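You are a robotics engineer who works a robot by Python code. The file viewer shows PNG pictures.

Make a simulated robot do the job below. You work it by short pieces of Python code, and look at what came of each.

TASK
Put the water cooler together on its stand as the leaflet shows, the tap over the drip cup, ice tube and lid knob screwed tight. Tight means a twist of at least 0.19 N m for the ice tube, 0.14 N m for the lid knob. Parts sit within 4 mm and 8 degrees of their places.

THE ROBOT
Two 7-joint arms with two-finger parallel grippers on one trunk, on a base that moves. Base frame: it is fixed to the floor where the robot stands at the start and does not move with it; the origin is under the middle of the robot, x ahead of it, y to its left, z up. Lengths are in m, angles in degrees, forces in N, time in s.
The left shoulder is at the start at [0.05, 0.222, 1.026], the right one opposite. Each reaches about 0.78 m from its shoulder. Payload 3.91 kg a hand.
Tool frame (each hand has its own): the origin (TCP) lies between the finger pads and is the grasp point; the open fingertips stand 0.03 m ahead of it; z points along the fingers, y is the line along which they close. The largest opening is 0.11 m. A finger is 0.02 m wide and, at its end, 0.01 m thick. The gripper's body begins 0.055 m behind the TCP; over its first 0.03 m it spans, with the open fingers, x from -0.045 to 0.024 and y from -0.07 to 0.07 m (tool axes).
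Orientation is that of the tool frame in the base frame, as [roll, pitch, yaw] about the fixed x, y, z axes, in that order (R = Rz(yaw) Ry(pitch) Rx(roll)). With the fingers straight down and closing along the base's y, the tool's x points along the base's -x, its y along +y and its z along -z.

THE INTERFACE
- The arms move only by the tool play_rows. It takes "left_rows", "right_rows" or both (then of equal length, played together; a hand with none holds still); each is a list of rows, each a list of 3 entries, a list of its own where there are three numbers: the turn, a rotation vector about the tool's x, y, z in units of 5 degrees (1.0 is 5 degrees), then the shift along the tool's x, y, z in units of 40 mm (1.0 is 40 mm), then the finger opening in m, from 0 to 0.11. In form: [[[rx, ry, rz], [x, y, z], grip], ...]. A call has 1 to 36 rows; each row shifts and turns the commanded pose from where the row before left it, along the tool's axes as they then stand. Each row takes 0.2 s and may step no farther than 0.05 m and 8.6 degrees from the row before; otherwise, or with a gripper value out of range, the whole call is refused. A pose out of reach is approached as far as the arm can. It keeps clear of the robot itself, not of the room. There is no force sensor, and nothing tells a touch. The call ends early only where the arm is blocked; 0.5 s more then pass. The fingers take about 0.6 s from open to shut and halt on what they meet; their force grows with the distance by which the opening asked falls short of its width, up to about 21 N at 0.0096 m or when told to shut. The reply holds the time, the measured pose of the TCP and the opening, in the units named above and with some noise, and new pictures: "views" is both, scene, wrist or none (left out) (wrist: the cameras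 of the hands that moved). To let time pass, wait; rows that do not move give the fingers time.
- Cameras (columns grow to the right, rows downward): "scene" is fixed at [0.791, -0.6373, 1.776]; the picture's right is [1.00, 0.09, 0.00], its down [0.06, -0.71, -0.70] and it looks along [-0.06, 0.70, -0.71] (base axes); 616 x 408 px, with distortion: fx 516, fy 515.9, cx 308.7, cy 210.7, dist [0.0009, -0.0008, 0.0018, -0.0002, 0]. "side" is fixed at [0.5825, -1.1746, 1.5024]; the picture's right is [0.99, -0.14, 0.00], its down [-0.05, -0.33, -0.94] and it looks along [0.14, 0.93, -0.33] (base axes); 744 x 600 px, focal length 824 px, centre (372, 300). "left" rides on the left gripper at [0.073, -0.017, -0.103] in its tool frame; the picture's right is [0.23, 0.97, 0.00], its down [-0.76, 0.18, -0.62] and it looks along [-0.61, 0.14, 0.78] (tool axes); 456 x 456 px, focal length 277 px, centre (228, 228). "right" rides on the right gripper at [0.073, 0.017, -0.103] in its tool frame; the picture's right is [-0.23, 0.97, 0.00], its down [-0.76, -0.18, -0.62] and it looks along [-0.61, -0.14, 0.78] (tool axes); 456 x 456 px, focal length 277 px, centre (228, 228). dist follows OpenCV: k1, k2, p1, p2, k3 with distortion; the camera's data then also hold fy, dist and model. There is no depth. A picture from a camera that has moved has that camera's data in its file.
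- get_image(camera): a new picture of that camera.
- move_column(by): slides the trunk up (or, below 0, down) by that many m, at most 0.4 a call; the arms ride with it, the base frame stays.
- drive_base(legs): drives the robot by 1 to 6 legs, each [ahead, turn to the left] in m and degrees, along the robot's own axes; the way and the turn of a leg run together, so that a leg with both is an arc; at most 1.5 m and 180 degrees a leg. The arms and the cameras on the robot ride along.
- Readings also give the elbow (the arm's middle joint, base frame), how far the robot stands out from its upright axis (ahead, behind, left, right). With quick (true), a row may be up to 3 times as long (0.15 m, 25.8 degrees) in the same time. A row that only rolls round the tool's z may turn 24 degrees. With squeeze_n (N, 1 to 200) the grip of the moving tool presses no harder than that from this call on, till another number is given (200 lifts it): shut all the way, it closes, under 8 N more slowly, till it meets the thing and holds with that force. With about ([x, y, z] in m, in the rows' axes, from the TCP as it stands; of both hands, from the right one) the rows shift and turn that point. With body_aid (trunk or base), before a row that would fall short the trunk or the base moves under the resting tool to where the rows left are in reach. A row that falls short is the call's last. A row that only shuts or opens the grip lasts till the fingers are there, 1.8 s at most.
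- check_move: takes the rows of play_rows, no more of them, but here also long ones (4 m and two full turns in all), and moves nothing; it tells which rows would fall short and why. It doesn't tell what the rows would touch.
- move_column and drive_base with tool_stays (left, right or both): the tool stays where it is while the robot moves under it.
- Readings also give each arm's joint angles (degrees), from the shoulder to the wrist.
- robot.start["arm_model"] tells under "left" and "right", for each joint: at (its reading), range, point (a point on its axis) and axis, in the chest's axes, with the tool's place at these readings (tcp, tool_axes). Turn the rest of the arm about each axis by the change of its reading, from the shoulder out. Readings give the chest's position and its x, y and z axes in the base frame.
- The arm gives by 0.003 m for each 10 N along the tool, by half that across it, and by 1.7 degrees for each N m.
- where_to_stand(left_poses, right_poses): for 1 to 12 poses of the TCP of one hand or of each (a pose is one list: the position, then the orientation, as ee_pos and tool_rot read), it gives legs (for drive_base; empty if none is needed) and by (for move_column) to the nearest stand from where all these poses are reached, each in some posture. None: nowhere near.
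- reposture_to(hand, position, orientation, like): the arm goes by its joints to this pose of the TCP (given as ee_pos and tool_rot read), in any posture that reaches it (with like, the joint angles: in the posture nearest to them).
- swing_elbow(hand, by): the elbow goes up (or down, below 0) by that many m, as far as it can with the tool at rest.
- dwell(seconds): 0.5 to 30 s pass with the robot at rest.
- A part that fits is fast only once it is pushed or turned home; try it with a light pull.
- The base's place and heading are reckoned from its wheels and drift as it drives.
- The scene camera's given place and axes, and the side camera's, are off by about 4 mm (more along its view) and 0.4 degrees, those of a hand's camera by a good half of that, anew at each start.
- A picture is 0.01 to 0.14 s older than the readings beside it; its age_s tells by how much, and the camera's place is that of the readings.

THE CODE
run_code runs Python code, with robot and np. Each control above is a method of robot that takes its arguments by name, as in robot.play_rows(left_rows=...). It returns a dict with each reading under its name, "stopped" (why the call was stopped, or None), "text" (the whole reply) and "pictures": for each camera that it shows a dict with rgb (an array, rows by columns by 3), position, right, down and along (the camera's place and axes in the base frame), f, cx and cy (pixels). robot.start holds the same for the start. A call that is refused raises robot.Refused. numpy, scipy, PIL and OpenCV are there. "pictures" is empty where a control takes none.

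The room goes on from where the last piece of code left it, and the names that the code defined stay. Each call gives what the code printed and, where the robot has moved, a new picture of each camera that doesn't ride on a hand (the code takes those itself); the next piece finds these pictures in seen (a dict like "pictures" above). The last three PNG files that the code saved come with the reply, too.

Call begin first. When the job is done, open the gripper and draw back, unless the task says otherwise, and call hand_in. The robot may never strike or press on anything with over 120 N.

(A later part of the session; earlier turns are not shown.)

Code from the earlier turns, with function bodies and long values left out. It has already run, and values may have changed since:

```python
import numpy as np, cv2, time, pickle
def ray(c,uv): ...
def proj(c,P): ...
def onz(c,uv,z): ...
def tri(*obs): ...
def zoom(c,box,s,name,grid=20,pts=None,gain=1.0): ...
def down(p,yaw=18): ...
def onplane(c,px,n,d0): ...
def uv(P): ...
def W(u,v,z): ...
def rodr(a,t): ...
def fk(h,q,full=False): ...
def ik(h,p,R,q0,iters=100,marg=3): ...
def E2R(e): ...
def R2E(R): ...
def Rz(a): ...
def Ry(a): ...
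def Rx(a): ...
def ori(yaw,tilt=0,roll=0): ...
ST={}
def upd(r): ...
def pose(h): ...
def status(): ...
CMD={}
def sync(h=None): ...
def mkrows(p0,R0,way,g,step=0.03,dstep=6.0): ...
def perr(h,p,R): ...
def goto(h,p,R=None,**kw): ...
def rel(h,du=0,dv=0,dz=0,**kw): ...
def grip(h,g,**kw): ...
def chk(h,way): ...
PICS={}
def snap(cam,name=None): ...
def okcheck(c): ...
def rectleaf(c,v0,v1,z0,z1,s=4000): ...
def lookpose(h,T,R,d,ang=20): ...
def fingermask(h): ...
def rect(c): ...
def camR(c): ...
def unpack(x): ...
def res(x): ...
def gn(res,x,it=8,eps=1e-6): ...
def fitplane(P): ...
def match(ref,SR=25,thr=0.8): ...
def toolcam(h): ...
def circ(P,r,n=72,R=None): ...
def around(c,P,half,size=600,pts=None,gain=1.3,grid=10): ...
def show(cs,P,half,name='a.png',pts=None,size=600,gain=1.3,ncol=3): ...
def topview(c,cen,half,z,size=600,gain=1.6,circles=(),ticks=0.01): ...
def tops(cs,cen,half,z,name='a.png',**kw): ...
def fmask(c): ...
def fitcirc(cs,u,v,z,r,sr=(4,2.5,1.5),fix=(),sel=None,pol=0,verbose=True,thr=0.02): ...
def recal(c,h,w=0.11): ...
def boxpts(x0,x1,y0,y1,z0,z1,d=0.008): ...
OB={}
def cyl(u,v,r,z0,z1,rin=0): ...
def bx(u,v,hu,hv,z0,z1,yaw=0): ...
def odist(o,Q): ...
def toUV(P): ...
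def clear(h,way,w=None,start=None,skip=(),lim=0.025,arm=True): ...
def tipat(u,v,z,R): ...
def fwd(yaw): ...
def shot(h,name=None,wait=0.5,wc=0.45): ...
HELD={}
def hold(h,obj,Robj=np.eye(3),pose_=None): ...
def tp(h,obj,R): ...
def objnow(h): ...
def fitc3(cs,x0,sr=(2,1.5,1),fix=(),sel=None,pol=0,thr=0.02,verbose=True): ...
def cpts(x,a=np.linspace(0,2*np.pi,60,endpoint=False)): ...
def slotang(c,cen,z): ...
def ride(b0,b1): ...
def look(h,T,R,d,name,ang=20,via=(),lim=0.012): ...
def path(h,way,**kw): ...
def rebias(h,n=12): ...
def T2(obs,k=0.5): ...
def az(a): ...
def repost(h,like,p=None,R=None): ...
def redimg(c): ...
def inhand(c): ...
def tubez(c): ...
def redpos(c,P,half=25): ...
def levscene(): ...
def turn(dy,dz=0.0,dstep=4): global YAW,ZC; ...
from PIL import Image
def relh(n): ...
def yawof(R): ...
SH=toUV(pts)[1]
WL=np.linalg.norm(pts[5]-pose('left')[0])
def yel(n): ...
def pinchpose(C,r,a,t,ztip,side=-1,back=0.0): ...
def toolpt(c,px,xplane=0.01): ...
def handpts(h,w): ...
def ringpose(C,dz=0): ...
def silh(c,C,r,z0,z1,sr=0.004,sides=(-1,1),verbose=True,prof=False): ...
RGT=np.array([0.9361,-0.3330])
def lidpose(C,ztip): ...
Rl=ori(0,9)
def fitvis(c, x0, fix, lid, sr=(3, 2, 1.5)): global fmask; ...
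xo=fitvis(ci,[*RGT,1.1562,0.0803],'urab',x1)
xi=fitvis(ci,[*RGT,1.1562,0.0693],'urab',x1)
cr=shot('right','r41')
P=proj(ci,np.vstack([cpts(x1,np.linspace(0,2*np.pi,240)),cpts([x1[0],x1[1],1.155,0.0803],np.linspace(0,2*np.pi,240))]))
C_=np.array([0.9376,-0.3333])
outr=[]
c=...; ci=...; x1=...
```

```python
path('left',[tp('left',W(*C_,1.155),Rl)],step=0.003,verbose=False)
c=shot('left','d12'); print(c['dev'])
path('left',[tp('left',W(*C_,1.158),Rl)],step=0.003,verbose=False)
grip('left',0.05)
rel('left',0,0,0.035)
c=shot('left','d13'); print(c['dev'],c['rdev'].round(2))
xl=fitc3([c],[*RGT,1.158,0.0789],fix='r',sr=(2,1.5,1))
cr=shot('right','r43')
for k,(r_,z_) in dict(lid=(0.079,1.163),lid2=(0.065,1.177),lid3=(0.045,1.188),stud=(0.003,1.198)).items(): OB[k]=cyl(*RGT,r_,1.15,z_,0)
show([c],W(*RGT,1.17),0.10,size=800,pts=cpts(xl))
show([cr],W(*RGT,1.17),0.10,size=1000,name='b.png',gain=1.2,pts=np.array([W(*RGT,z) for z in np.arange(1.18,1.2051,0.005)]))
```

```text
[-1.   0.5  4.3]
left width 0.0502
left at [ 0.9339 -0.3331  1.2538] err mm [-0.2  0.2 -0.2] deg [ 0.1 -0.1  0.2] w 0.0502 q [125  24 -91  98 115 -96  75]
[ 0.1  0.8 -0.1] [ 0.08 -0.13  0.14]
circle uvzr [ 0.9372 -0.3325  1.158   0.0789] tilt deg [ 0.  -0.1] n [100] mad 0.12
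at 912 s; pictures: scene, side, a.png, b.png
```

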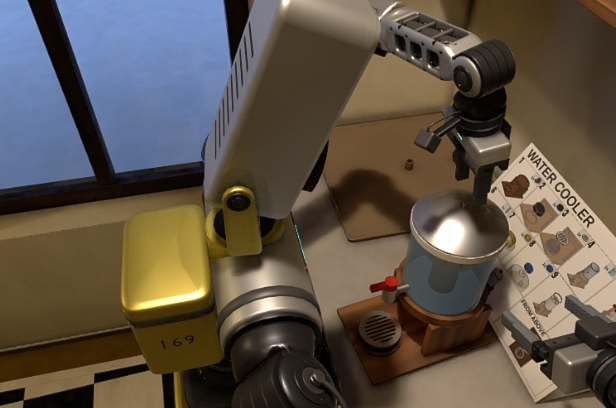

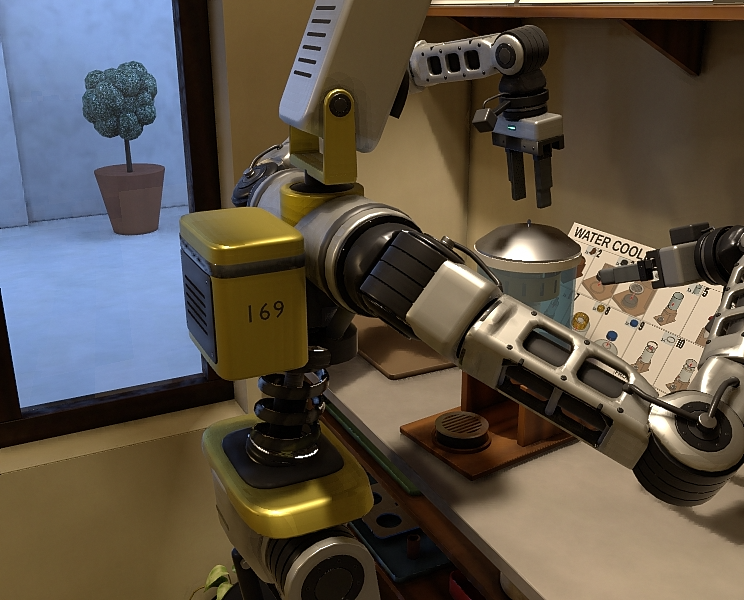

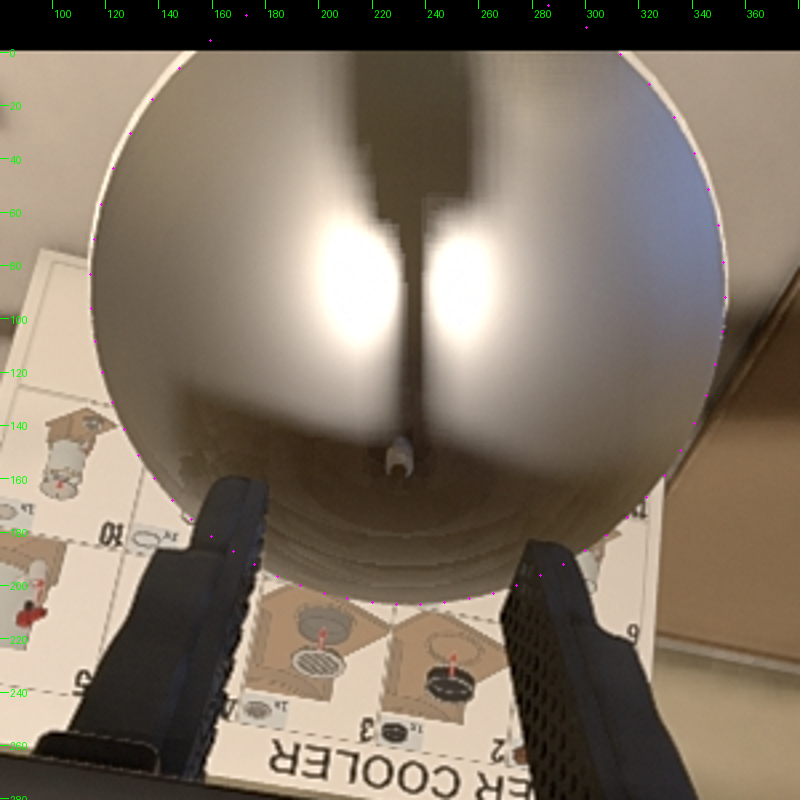

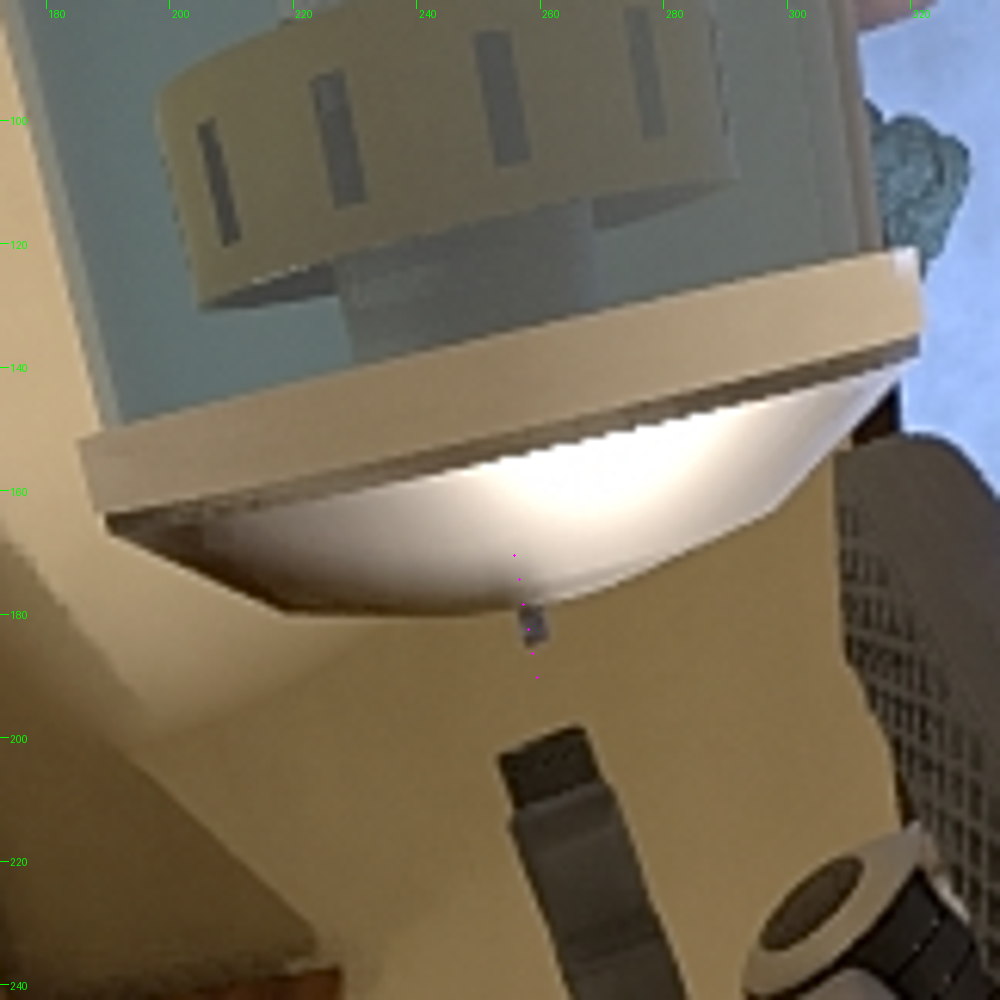

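```python
ST_=np.array([0.9368,-0.3328])
way=[(W(0.945,-0.22,1.26),ori(0,9)),(W(0.96,-0.08,1.19),ori(0,9)),(W(1.03,0.05,1.05),ori(10,15))]
clear('left',way); path('left',way)
r=upd(robot.move_column(by=-0.125,tool_stays='both')); print(r['stopped'])
grip('left',0.075)
K=W(1.21,0.14,0.875)
look('left',K,ori(55,40),0.185,'n1',ang=26)
look('left',K,ori(5,40),0.185,'n2',ang=26)
show(['n1','n2'],K,0.035,size=800,gain=2.2)
```

```text
clear mm: {}
left at [1.0273 0.0499 1.0506] err mm [-2.7 -0.1  0.6] deg [-0.1  0.2 -0. ] w 0.0502 q [ 101   72 -103   90   86  -74   29]
None
left width 0.0753
clear mm: {'knob-fing': 15}
left at [1.1683 0.1117 0.9186] err mm [-0.9  0.3  0.3] deg [-0.2  0.2 -0.1] w 0.0753 q [  94   45 -109   54   63  -64   76]
clear mm: {'knob-fing': 13}
left at [1.1595 0.1507 0.9203] err mm [-2.3 -2.2  2. ] deg [ 0.  -0.1 -0.3] w 0.0753 q [ 87  60 -95  52  96 -43  -5]
at 924 s; pictures: scene, side, a.png
```

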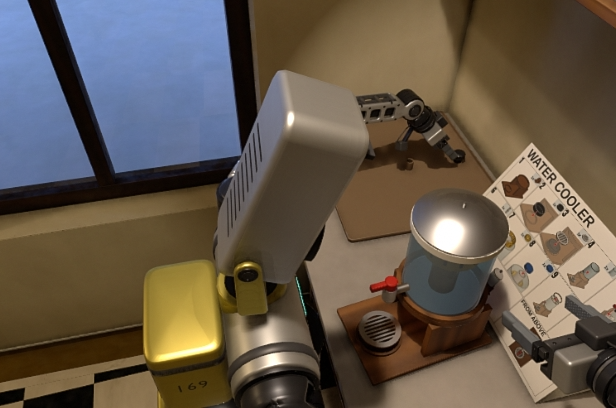

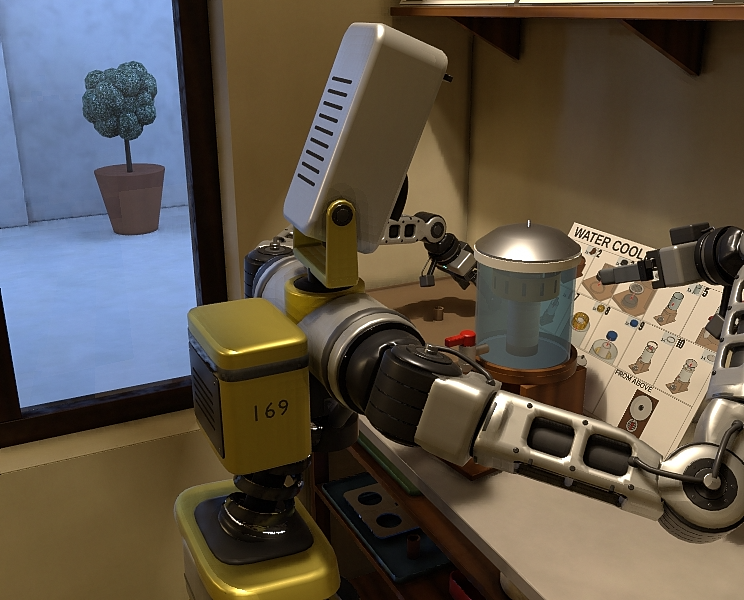

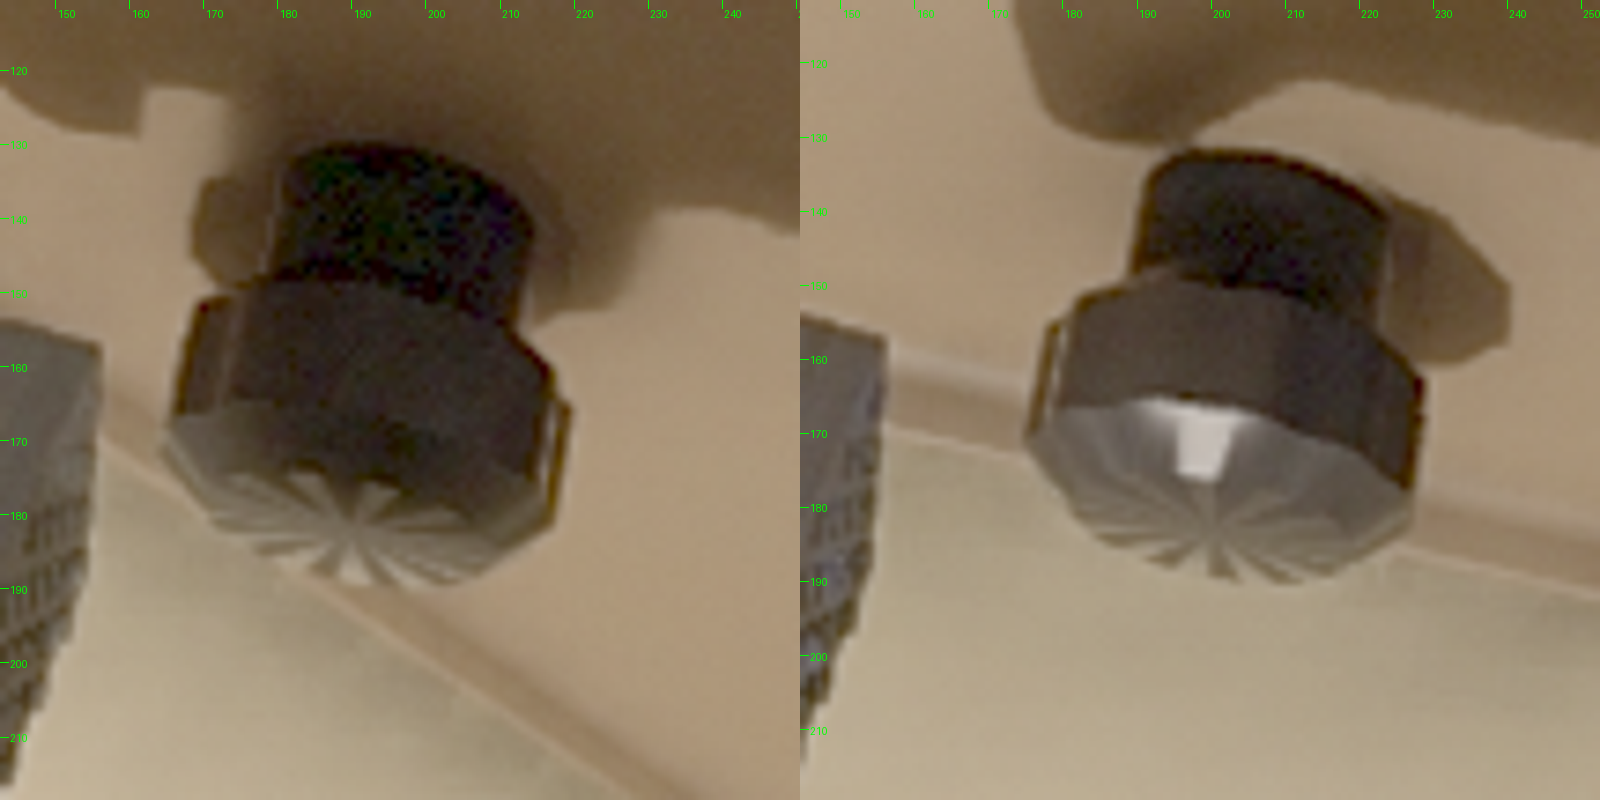

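```python
P,e=tri((PICS['n1'],(190.3,183.2)),(PICS['n2'],(200.2,184.0))); KN=uv(P); print(KN,e)
for n in ('n1','n2'):
    silh(PICS[n],KN[:2],0.0115,0.857,0.865); silh(PICS[n],KN[:2],0.0175,0.871,0.878)
pts=np.vstack([cpts([*KN[:2],0.854,0.0115]),cpts([*KN[:2],0.869,0.0175]),cpts([*KN[:2],0.880,0.0175])])
show(['n1','n2'],K,0.035,size=800,gain=2.2,pts=pts)
OB['knob']=cyl(*KN[:2],0.018,0.85,0.885,0)
for a in (-5,5,15,45,55):
  for t in (40,45):
    R=ori(a,t); p=W(*KN[:2],0.875)-0.018*R[:,2]
    w=uv(p)-WL*uv(R[:,2])-np.r_[SH[:2],ST['chest position'][2]]; print(a,t,uv(p).round(4),'wrist',np.linalg.norm(w).round(3),end=' ')
    clear('left',[(p,R)],0.06,start=(p+W(0,0,0.04),R))
```

```text
[1.215  0.1428 0.8853] [array([ 0.2, -0.5]), array([-0. ,  0.5])]
across [-0.81  0.59] edges mm [-0.3 -0.5] mean -0.4
across [-0.81  0.59] edges mm [-0.  -0.4] mean -0.2
across [-0.11  0.99] edges mm [-0.3 -0.3] mean -0.3
across [-0.11  0.99] edges mm [-0.2 -0.5] mean -0.35
-5 40 [1.2035 0.1438 0.8888] wrist 0.591 clear mm: {'holder-cam': 6, 'tray-fing': 6, 'counter-fing': 10, 'knob-fing': 12}
-5 45 [1.2024 0.1439 0.8877] wrist 0.582 clear mm: {'holder-cam': -3, 'tray-fing': 6, 'counter-fing': 10, 'knob-fing': 12, 'tray-cam': 21, 'counter-cam': 25}
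5 40 [1.2035 0.1418 0.8888] wrist 0.579 clear mm: {'holder-cam': 6, 'tray-fing': 6, 'counter-fing': 10, 'knob-fing': 12}
5 45 [1.2024 0.1417 0.8877] wrist 0.569 clear mm: {'holder-cam': -1, 'tray-fing': 6, 'counter-fing': 10, 'knob-fing': 12, 'tray-cam': 21, 'counter-cam': 25}
15 40 [1.2039 0.1398 0.8888] wrist 0.571 clear mm: {'tray-fing': 6, 'counter-fing': 10, 'knob-fing': 12}
15 45 [1.2028 0.1395 0.8877] wrist 0.56 clear mm: {'tray-fing': 6, 'counter-fing': 10, 'knob-fing': 12, 'tray-cam': 21, 'holder-cam': 24, 'counter-cam': 25}
45 40 [1.2069 0.1347 0.8888] wrist 0.577 clear mm: {'tray-fing': 6, 'counter-fing': 10, 'knob-fing': 12}
45 45 [1.206  0.1338 0.8877] wrist 0.566 clear mm: {'tray-fing': 6, 'counter-fing': 10, 'knob-fing': 12, 'tray-cam': 21, 'counter-cam': 25}
55 40 [1.2084 0.1334 0.8888] wrist 0.588 clear mm: {'tray-fing': 6, 'counter-fing': 10, 'knob-fing': 12, 'wall-body': 20}
55 45 [1.2077 0.1324 0.8877] wrist 0.579 clear mm: {'tray-fing': 6, 'counter-fing': 10, 'knob-fing': 12, 'tray-cam': 21, 'wall-body': 24, 'counter-cam': 25}
at 924 s; pictures: a.png
```

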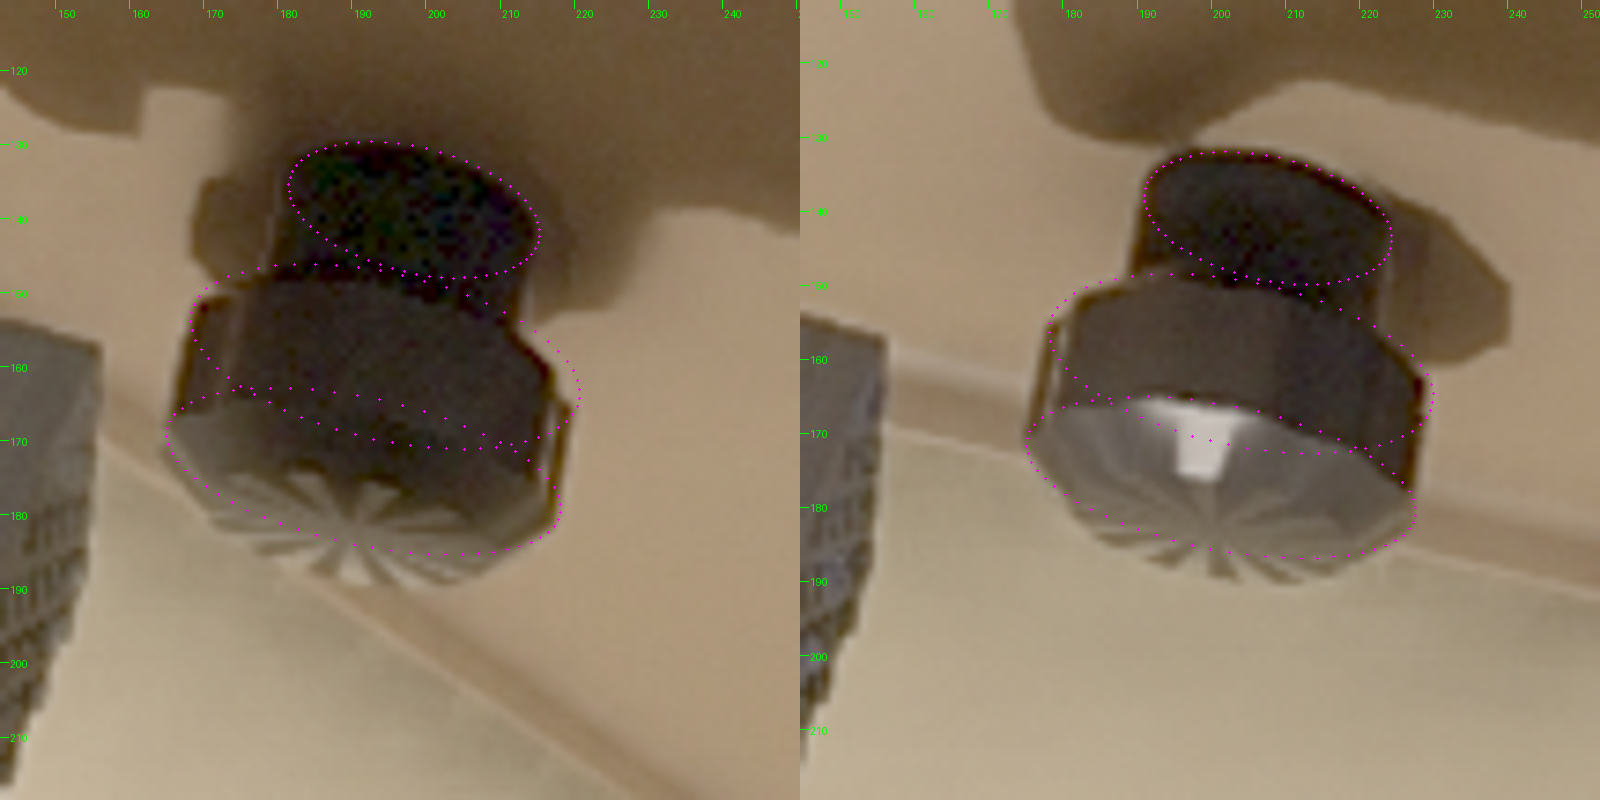

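```python
rebias('left',5)
KC=np.array([1.2152,0.1425]); Rk=ori(25,41)
kp=lambda C,z=0.875: (W(*C,z)-0.018*Rk[:,2],Rk)
grip('left',0.06)
p0=kp(KC)[0]
way=[(p0-0.035*Rk[:,2]+W(0,0,0.005),Rk),(p0-0.02*Rk[:,2],Rk)]
clear('left',way); path('left',way)
c=shot('left','n3'); ci=inhand(c); print(c['dev'],c['rdev'].round(2))
xs=fitc3([ci],[*KC,0.854-c['dev'][2]/1000,0.0115],fix='abrz',sr=(3,2,1.5),sel=(0.1,1)); n_,e_=silh(ci,xs[:2],0.0115,0.857,0.864)
KCc=xs[:2]+n_*e_.mean(); print(KCc)
show([ci],W(*KC,0.875),0.05,size=800,gain=2.0,pts=np.vstack([cpts(xs),cpts([*KCc,xs[2]+0.026,0.0175])]))
```

```text
rebias left 5 [-1.37 -0.97  0.83 -0.02  0.08 -0.1 ] sd [0.52 1.2  0.64 0.15 0.11 0.1 ]
left width 0.0603
clear mm: {'knob-fing': 12, 'tray-fing': 21}
left at [1.1917 0.1309 0.9038] err mm [-0.9 -1.   0.1] deg [-0.1  0.1 -0.2] w 0.0603 q [  89   50 -104   49   77  -42   35]
[-0.7 -0.7 -0.5] [-0.1   0.22 -0.14]
circle uvzr [1.2152 0.1426 0.8545 0.0115] tilt deg [0. 0.] n [75] mad 0.25
across [-0.53  0.85] edges mm [-0.1  0.3] mean 0.1
[1.2152 0.1427]
at 927 s; pictures: scene, side, a.png
```

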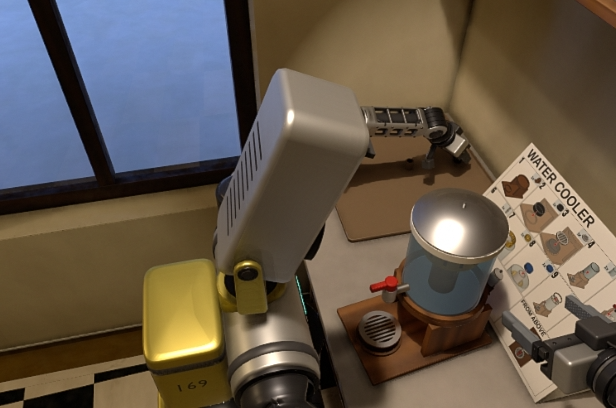

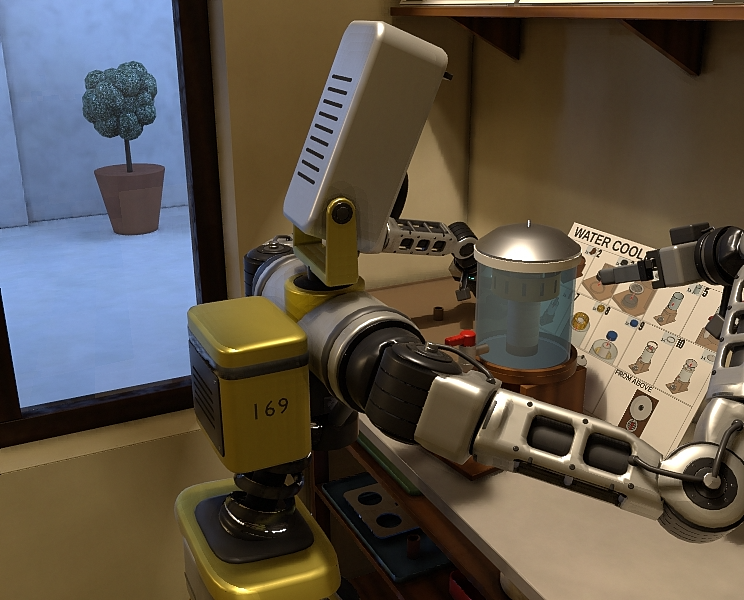

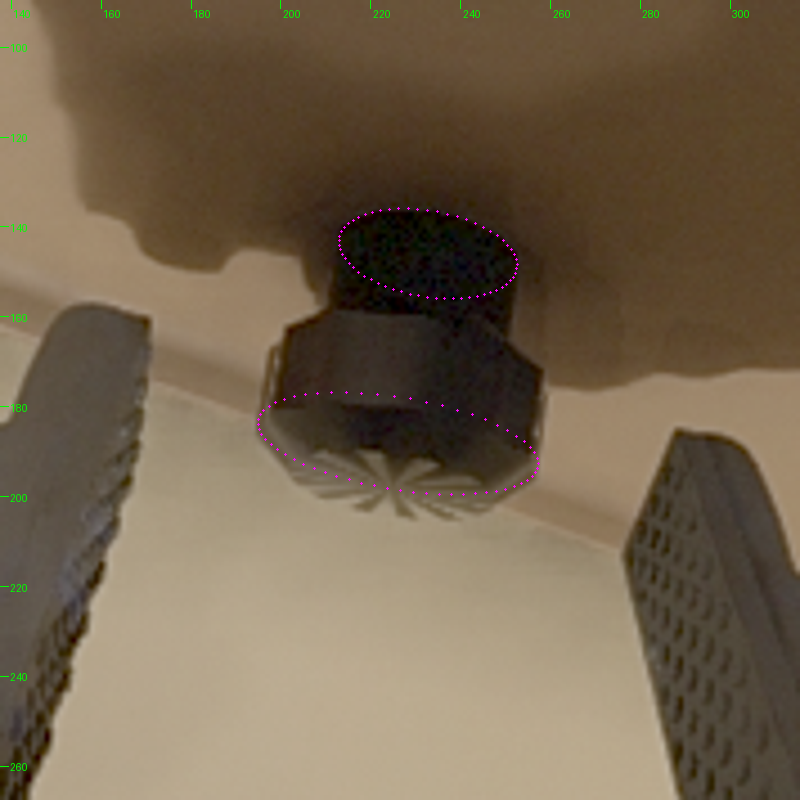

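```python
path('left',[kp(KCc,0.8755)],step=0.006)
c=shot('left','n4'); print(c['dev'])
grip('left',0.0,squeeze_n=7)
c=shot('left','n5'); print(c['dev'],c['w'])
rel('left',0,0,0.012)
c=shot('left','n6'); print(c['dev'],c['w'])
ims=[np.array(zoom(PICS[n],(160,130,300,260),4.5,None,grid=20,gain=2.0)) for n in ('n4','n5','n6')]
Image.fromarray(np.hstack(ims)).save('a.png')
```

```text
left at [1.2032 0.1378 0.8897] err mm [-1.3  0.1  0.6] deg [-0.1  0.2 -0.1] w 0.0603 q [  86   45 -102   39   82  -40   28]
[-0.1 -0.6  0.5]
left width 0.0354
[ 0.3 -0.3  1. ] 0.0354
left at [1.2042 0.1363 0.9021] err mm [-0.3 -1.4  1. ] deg [-0.   0.2 -0.1] w 0.0354 q [  87   46 -101   40   81  -42   28]
[ 0.  -0.6  0.5] 0.0354
at 933 s; pictures: scene, side, a.png
```

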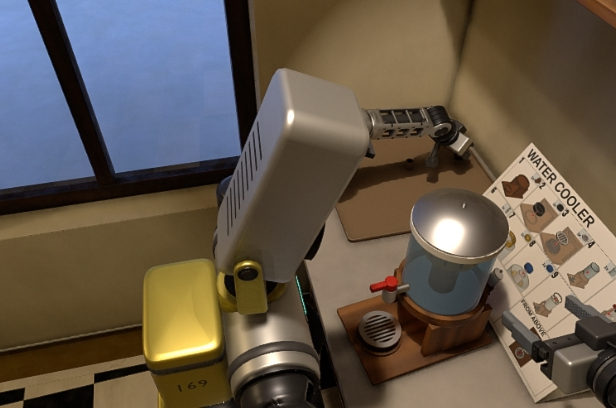

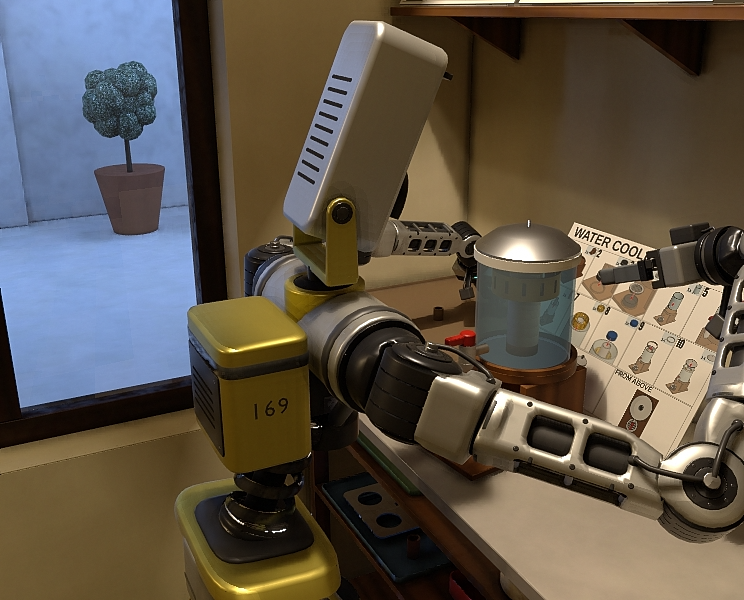

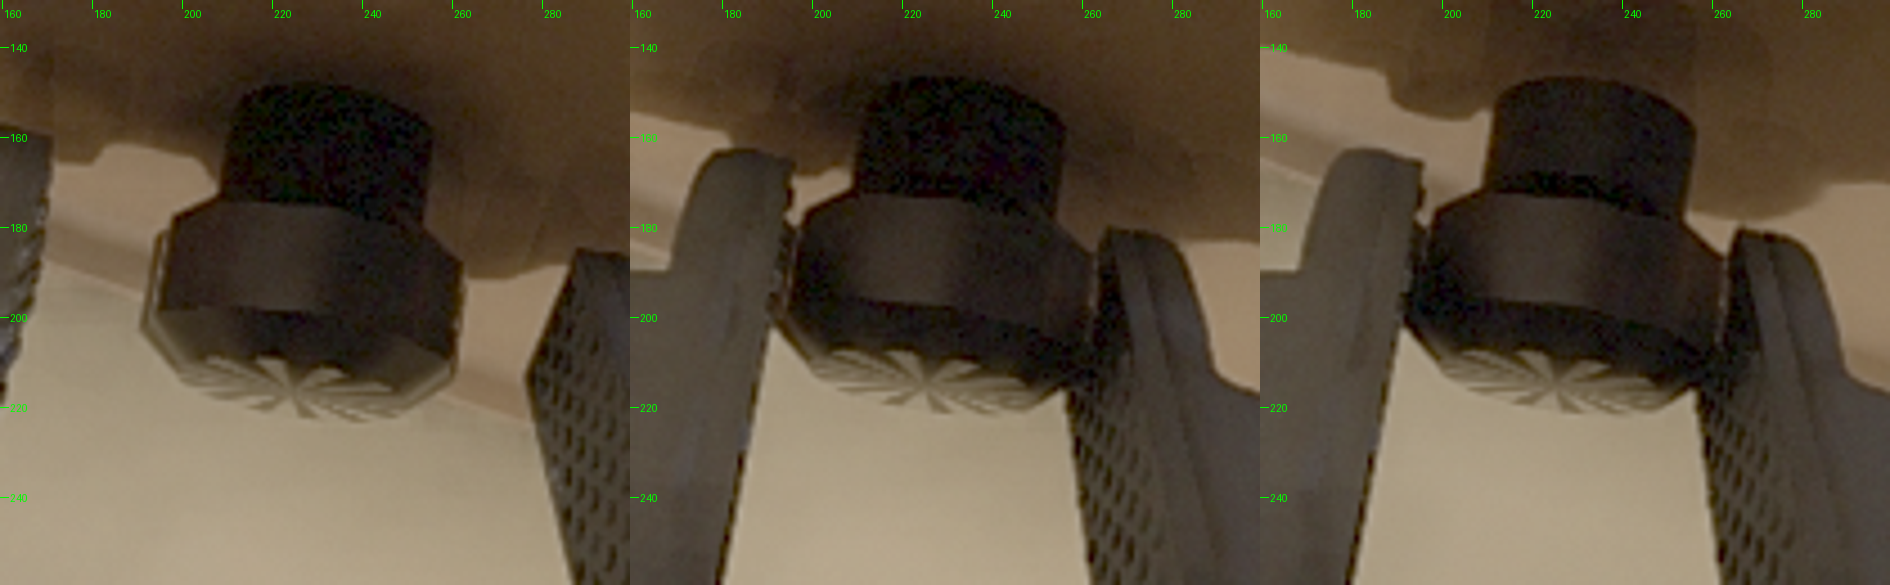

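```python
del OB['knob']
K2=np.array([1.02,0.03])
way=[kp(KCc+[-0.01,-0.005],0.925),kp(K2,0.925),kp(K2,0.882)]
clear('left',way); path('left',way,step=0.025)
c=shot('left','n7'); print(c['dev'])
dz=0.0006-c['dev'][2]/1000
path('left',[kp(K2,0.8755+dz-0.0005)],step=0.003)
c=shot('left','n8'); print(c['dev'])
grip('left',0.06)
c=shot('left','n9')
p=CMD['left'][0]
path('left',[(p-0.03*Rk[:,2]+W(0,0,0.02),Rk)])
ims=[np.array(zoom(PICS[n],(160,110,300,250),4.5,None,grid=20,gain=2.0)) for n in ('n7','n8','n9')]
Image.fromarray(np.hstack(ims)).save('a.png')
OB['knob']=cyl(*K2,0.018,0.85,0.885,0)
Rv=ori(10,0)
path('left',[(W(*K2,0.96),Rv),(W(*K2,0.925),Rv)])
c=shot('left','n10'); ci=inhand(c); print(c['dev'],c['rdev'].round(2))
show([ci],W(*K2,0.875),0.035,size=900,gain=2.2,name='b.png',pts=np.vstack([cpts([*K2,0.854,0.0115]),cpts([*K2,0.8805,0.0175])]))
```

```text
clear mm: {'tray-fing': 13, 'counter-fing': 17}
left at [1.0095 0.0257 0.8976] err mm [0.2 0.7 2. ] deg [-0.   0.1 -0.1] w 0.0354 q [  94   80 -109  116   43  -62   77]
[-0.1  0.6  2.1]
left at [1.0097 0.0258 0.8899] err mm [0.4 0.8 2.8] deg [ 0.1 -0.  -0.1] w 0.0354 q [  93   80 -109  116   42  -61   78]
[-0.2  0.4  2.3]
left width 0.0601
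left at [0.9921 0.0174 0.9323] err mm [0.6 0.7 2.6] deg [ 0.1 -0.  -0.1] w 0.0601 q [  97   84 -105  122   47  -68   74]
left at [1.0203 0.03   0.9238] err mm [ 0.3  0.  -1.2] deg [ 0.1  0.  -0. ] w 0.0601 q [  98   64 -101   81   94  -87   27]
[ 0.6  0.6 -0.5] [ 0.08 -0.05 -0.  ]
at 942 s; pictures: scene, side, a.png, b.png
```

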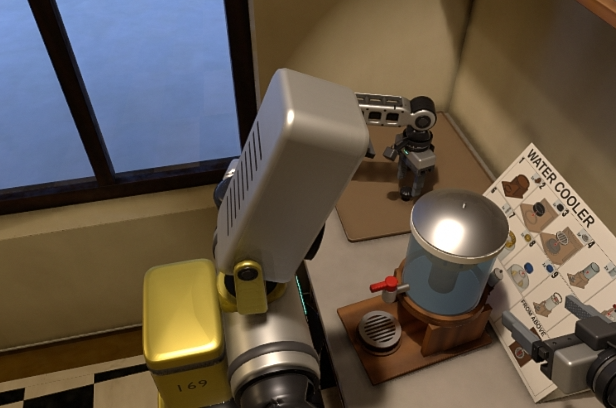

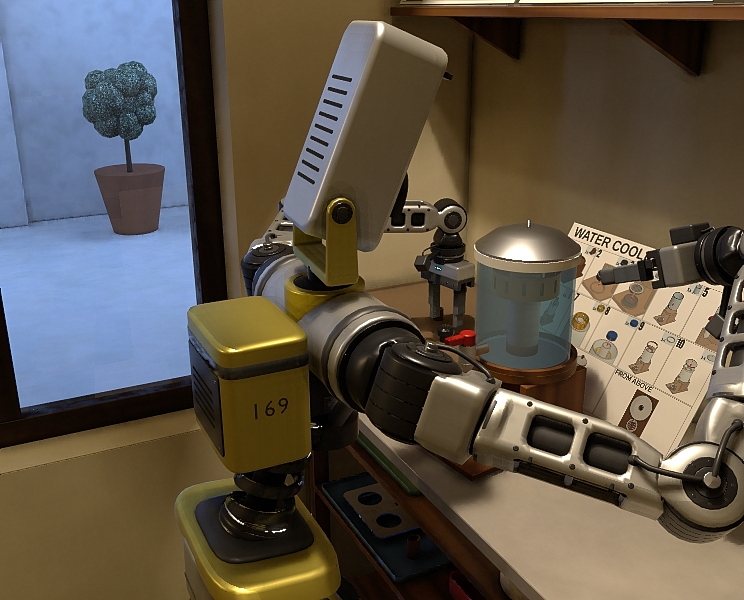

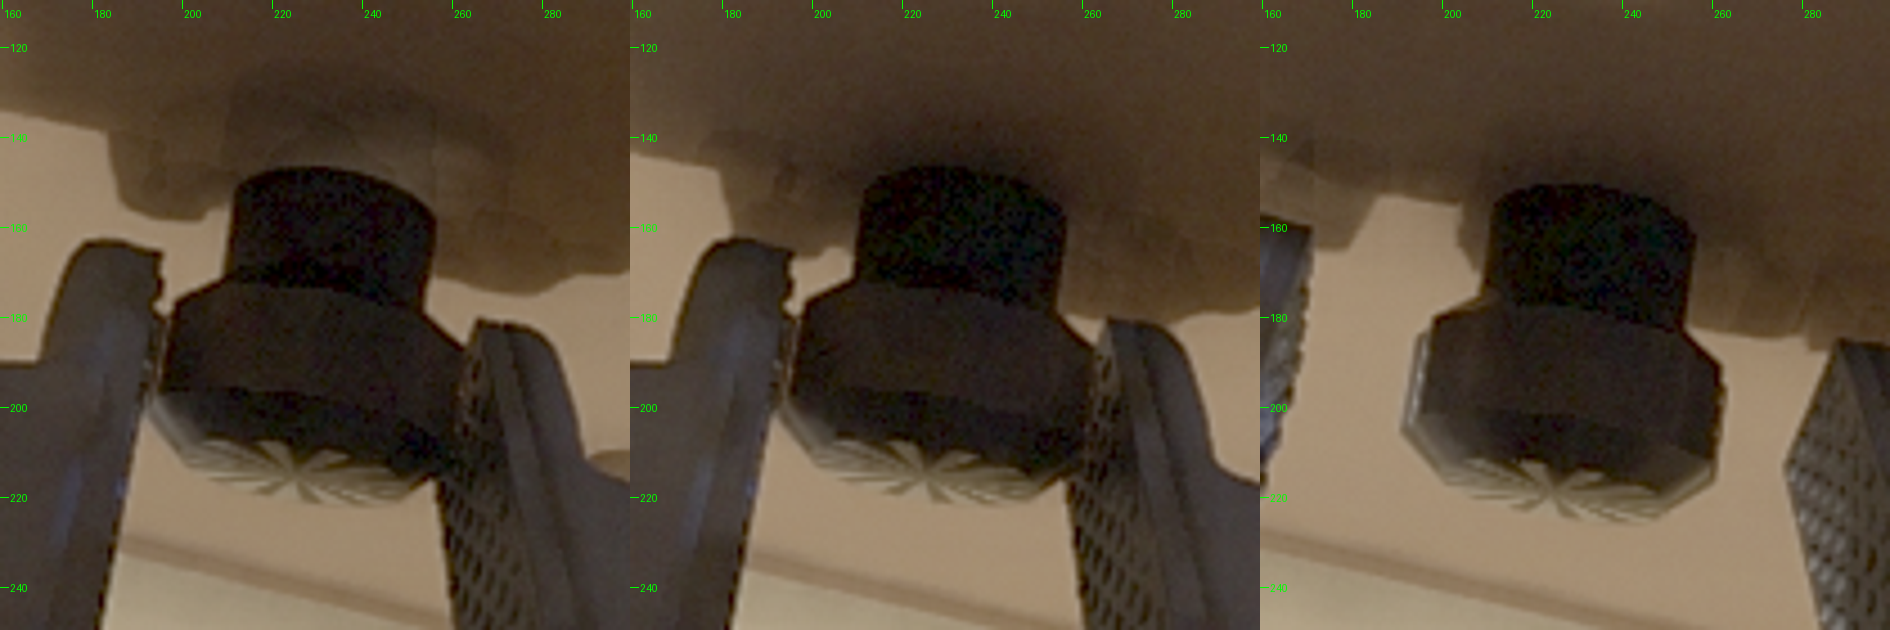

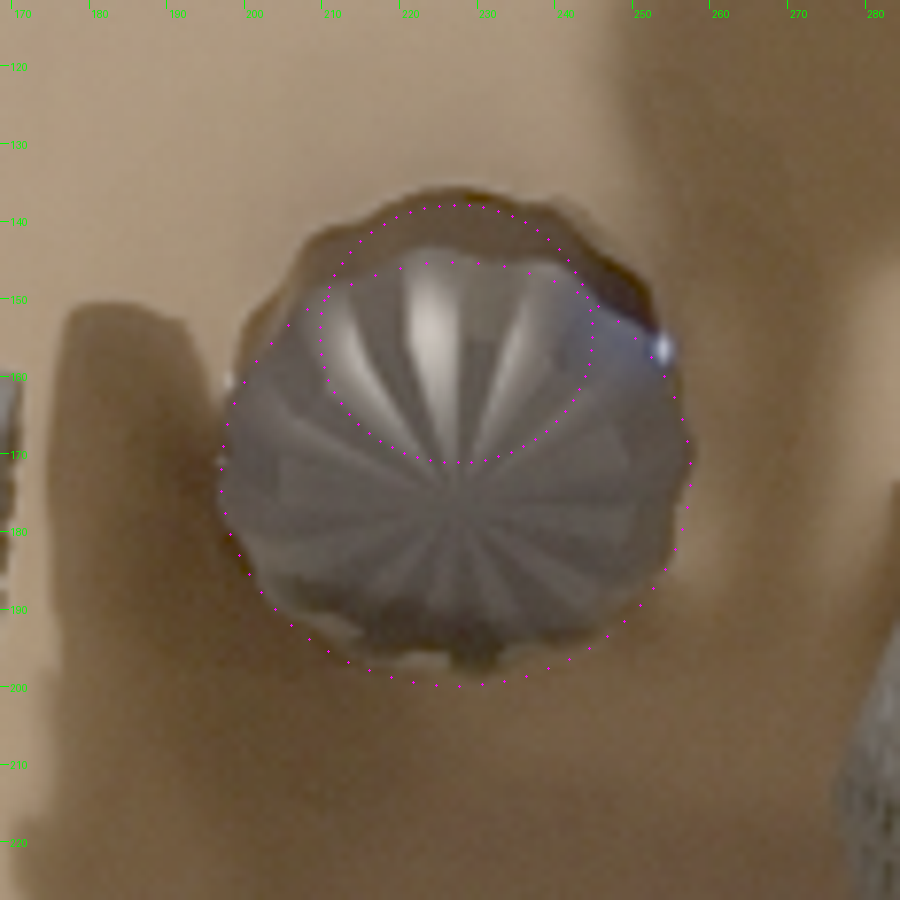

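```python
P=uv(onz(ci,(228,176.5),0.8858)); print(P)
xb=fitc3([ci],[*P[:2],0.870,0.0175],fix='abrz',sr=(3,2,1.5),sel=(0.2,1))
xt=fitc3([ci],[*P[:2],0.881,0.0172],fix='abrz',sr=(3,2,1.5),sel=(-1,0.0))
KC=(P[:2]+xb[:2]+xt[:2])/3; print(KC)
path('left',[(W(*KC,0.8965),Rv)],step=0.006)
c=shot('left','n11'); print(c['dev'],c['rdev'].round(2))
grip('left',0.0,squeeze_n=16)
c=shot('left','n12'); print(c['dev'],c['w'])
rel('left',0,0,0.03)
c=shot('left','n13'); print(c['dev'],c['w'])
ims=[np.array(zoom(inhand(PICS[n]),(175,150,285,250),5.8,None,grid=10,gain=2.0,pts=proj(inhand(PICS[n]),np.vstack([cpts([*KC,0.881+d,0.0175]),[W(*KC,0.8858+d)]])))) for n,d in (('n11',0),('n12',0),('n13',0.03))]
Image.fromarray(np.hstack(ims)).save('a.png')
```

```text
[1.0184 0.0298 0.8858]
circle uvzr [1.0191 0.0296 0.87   0.0175] tilt deg [0. 0.] n [70] mad 0.34
circle uvzr [1.019  0.0294 0.881  0.0172] tilt deg [0. 0.] n [69] mad 0.55
[1.0188 0.0296]
left at [1.0178 0.0297 0.8971] err mm [-1.   0.1  0.6] deg [-0.   0.1  0.2] w 0.0601 q [  95   64 -101   81   93  -84   27]
[-0.9  0.1  0.2] [ 0.02 -0.05 -0.05]
left width 0.0349
[-0.8  0.1  0.2] 0.0349
left at [1.0179 0.0286 0.9284] err mm [-1.  -1.   1.9] deg [ 0.  -0.1  0.2] w 0.0349 q [ 98  64 -99  81  94 -88  27]
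[-0.6 -1.3  1.3] 0.0349
at 947 s; pictures: scene, side, a.png
```

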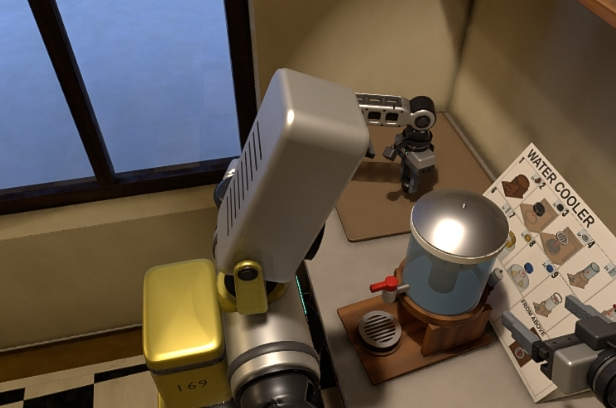

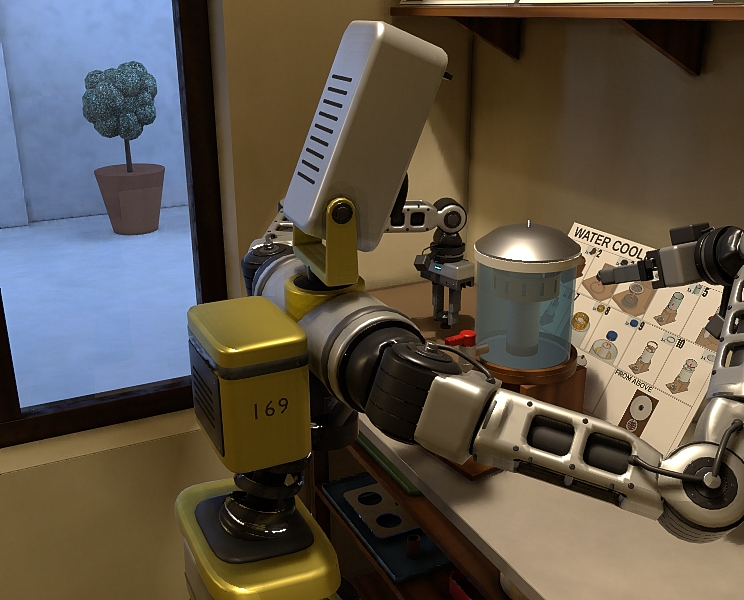

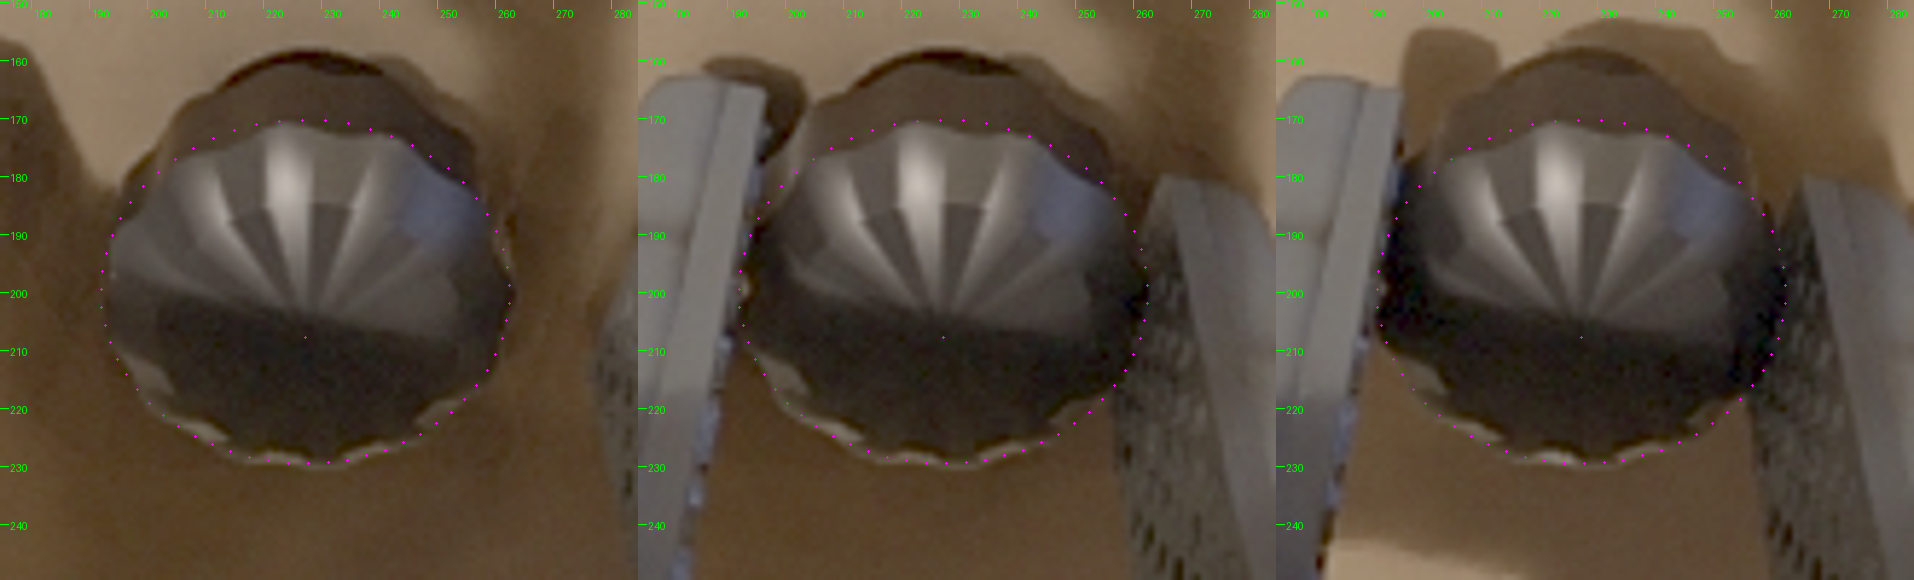

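```python
hold('left',W(*KC,0.8842)); print(HELD['left'][0]); del OB['knob']
path('left',[tp('left',W(1.0,0.0,1.0),ori(5,0))])
r=upd(robot.move_column(by=0.125,tool_stays='both')); print(r['stopped'])
look('right',W(*ST_,1.195),ori(92,66),0.245,'r44',ang=22)
R0=ori(0,0)
way=[tp('left',W(0.97,-0.08,1.17),R0),tp('left',W(0.945,-0.2,1.228),R0),tp('left',W(*ST_,1.228),R0)]
clear('left',way); path('left',way)
c=shot('left','n14'); ci=inhand(c); print(c['dev'],c['rdev'].round(2))
xl=fitc3([ci],[*ST_,1.158-c['dev'][2]/1000,0.0789],fix='rab',sr=(2,1.5,1))
cr=shot('right','r45')
zoom(ci,(160,100,300,240),6.5,None,grid=10,gain=1.5,pts=proj(ci,np.vstack([cpts([*xl[:2],xl[2]+z,0.003],np.linspace(0,6.28,12)) for z in (0.029,0.0395)]))).save('a.png')
show([cr],W(*ST_,1.215),0.05,size=900,name='b.png',gain=1.4)
```

```text
[0.     0.     0.0423]
left at [0.9993 0.0001 1.0438] err mm [-0.7  0.1  1.5] deg [0.1 0.3 0.2] w 0.0349 q [ 108   63  -92   85   97 -105   28]
None
clear mm: {}
right at [ 0.9566 -0.4507  1.2289] err mm [-1.4  2.5  0.6] deg [-0.4  0.1  0.1] w 0.0897 q [ 62  41 -38 106 115 -72 -34]
clear mm: {}
left at [ 0.9376 -0.3327  1.2735] err mm [0.8 0.1 3.2] deg [-0.1 -0.   0.1] w 0.0349 q [ 124   22  -92   89  122 -101   70]
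[0.4 0.4 2.8] [-0.12 -0.07  0.07]
circle uvzr [ 0.9359 -0.3325  1.1558  0.0789] tilt deg [0. 0.] n [115] mad 0.12
at 958 s; pictures: scene, side, a.png, b.png
```

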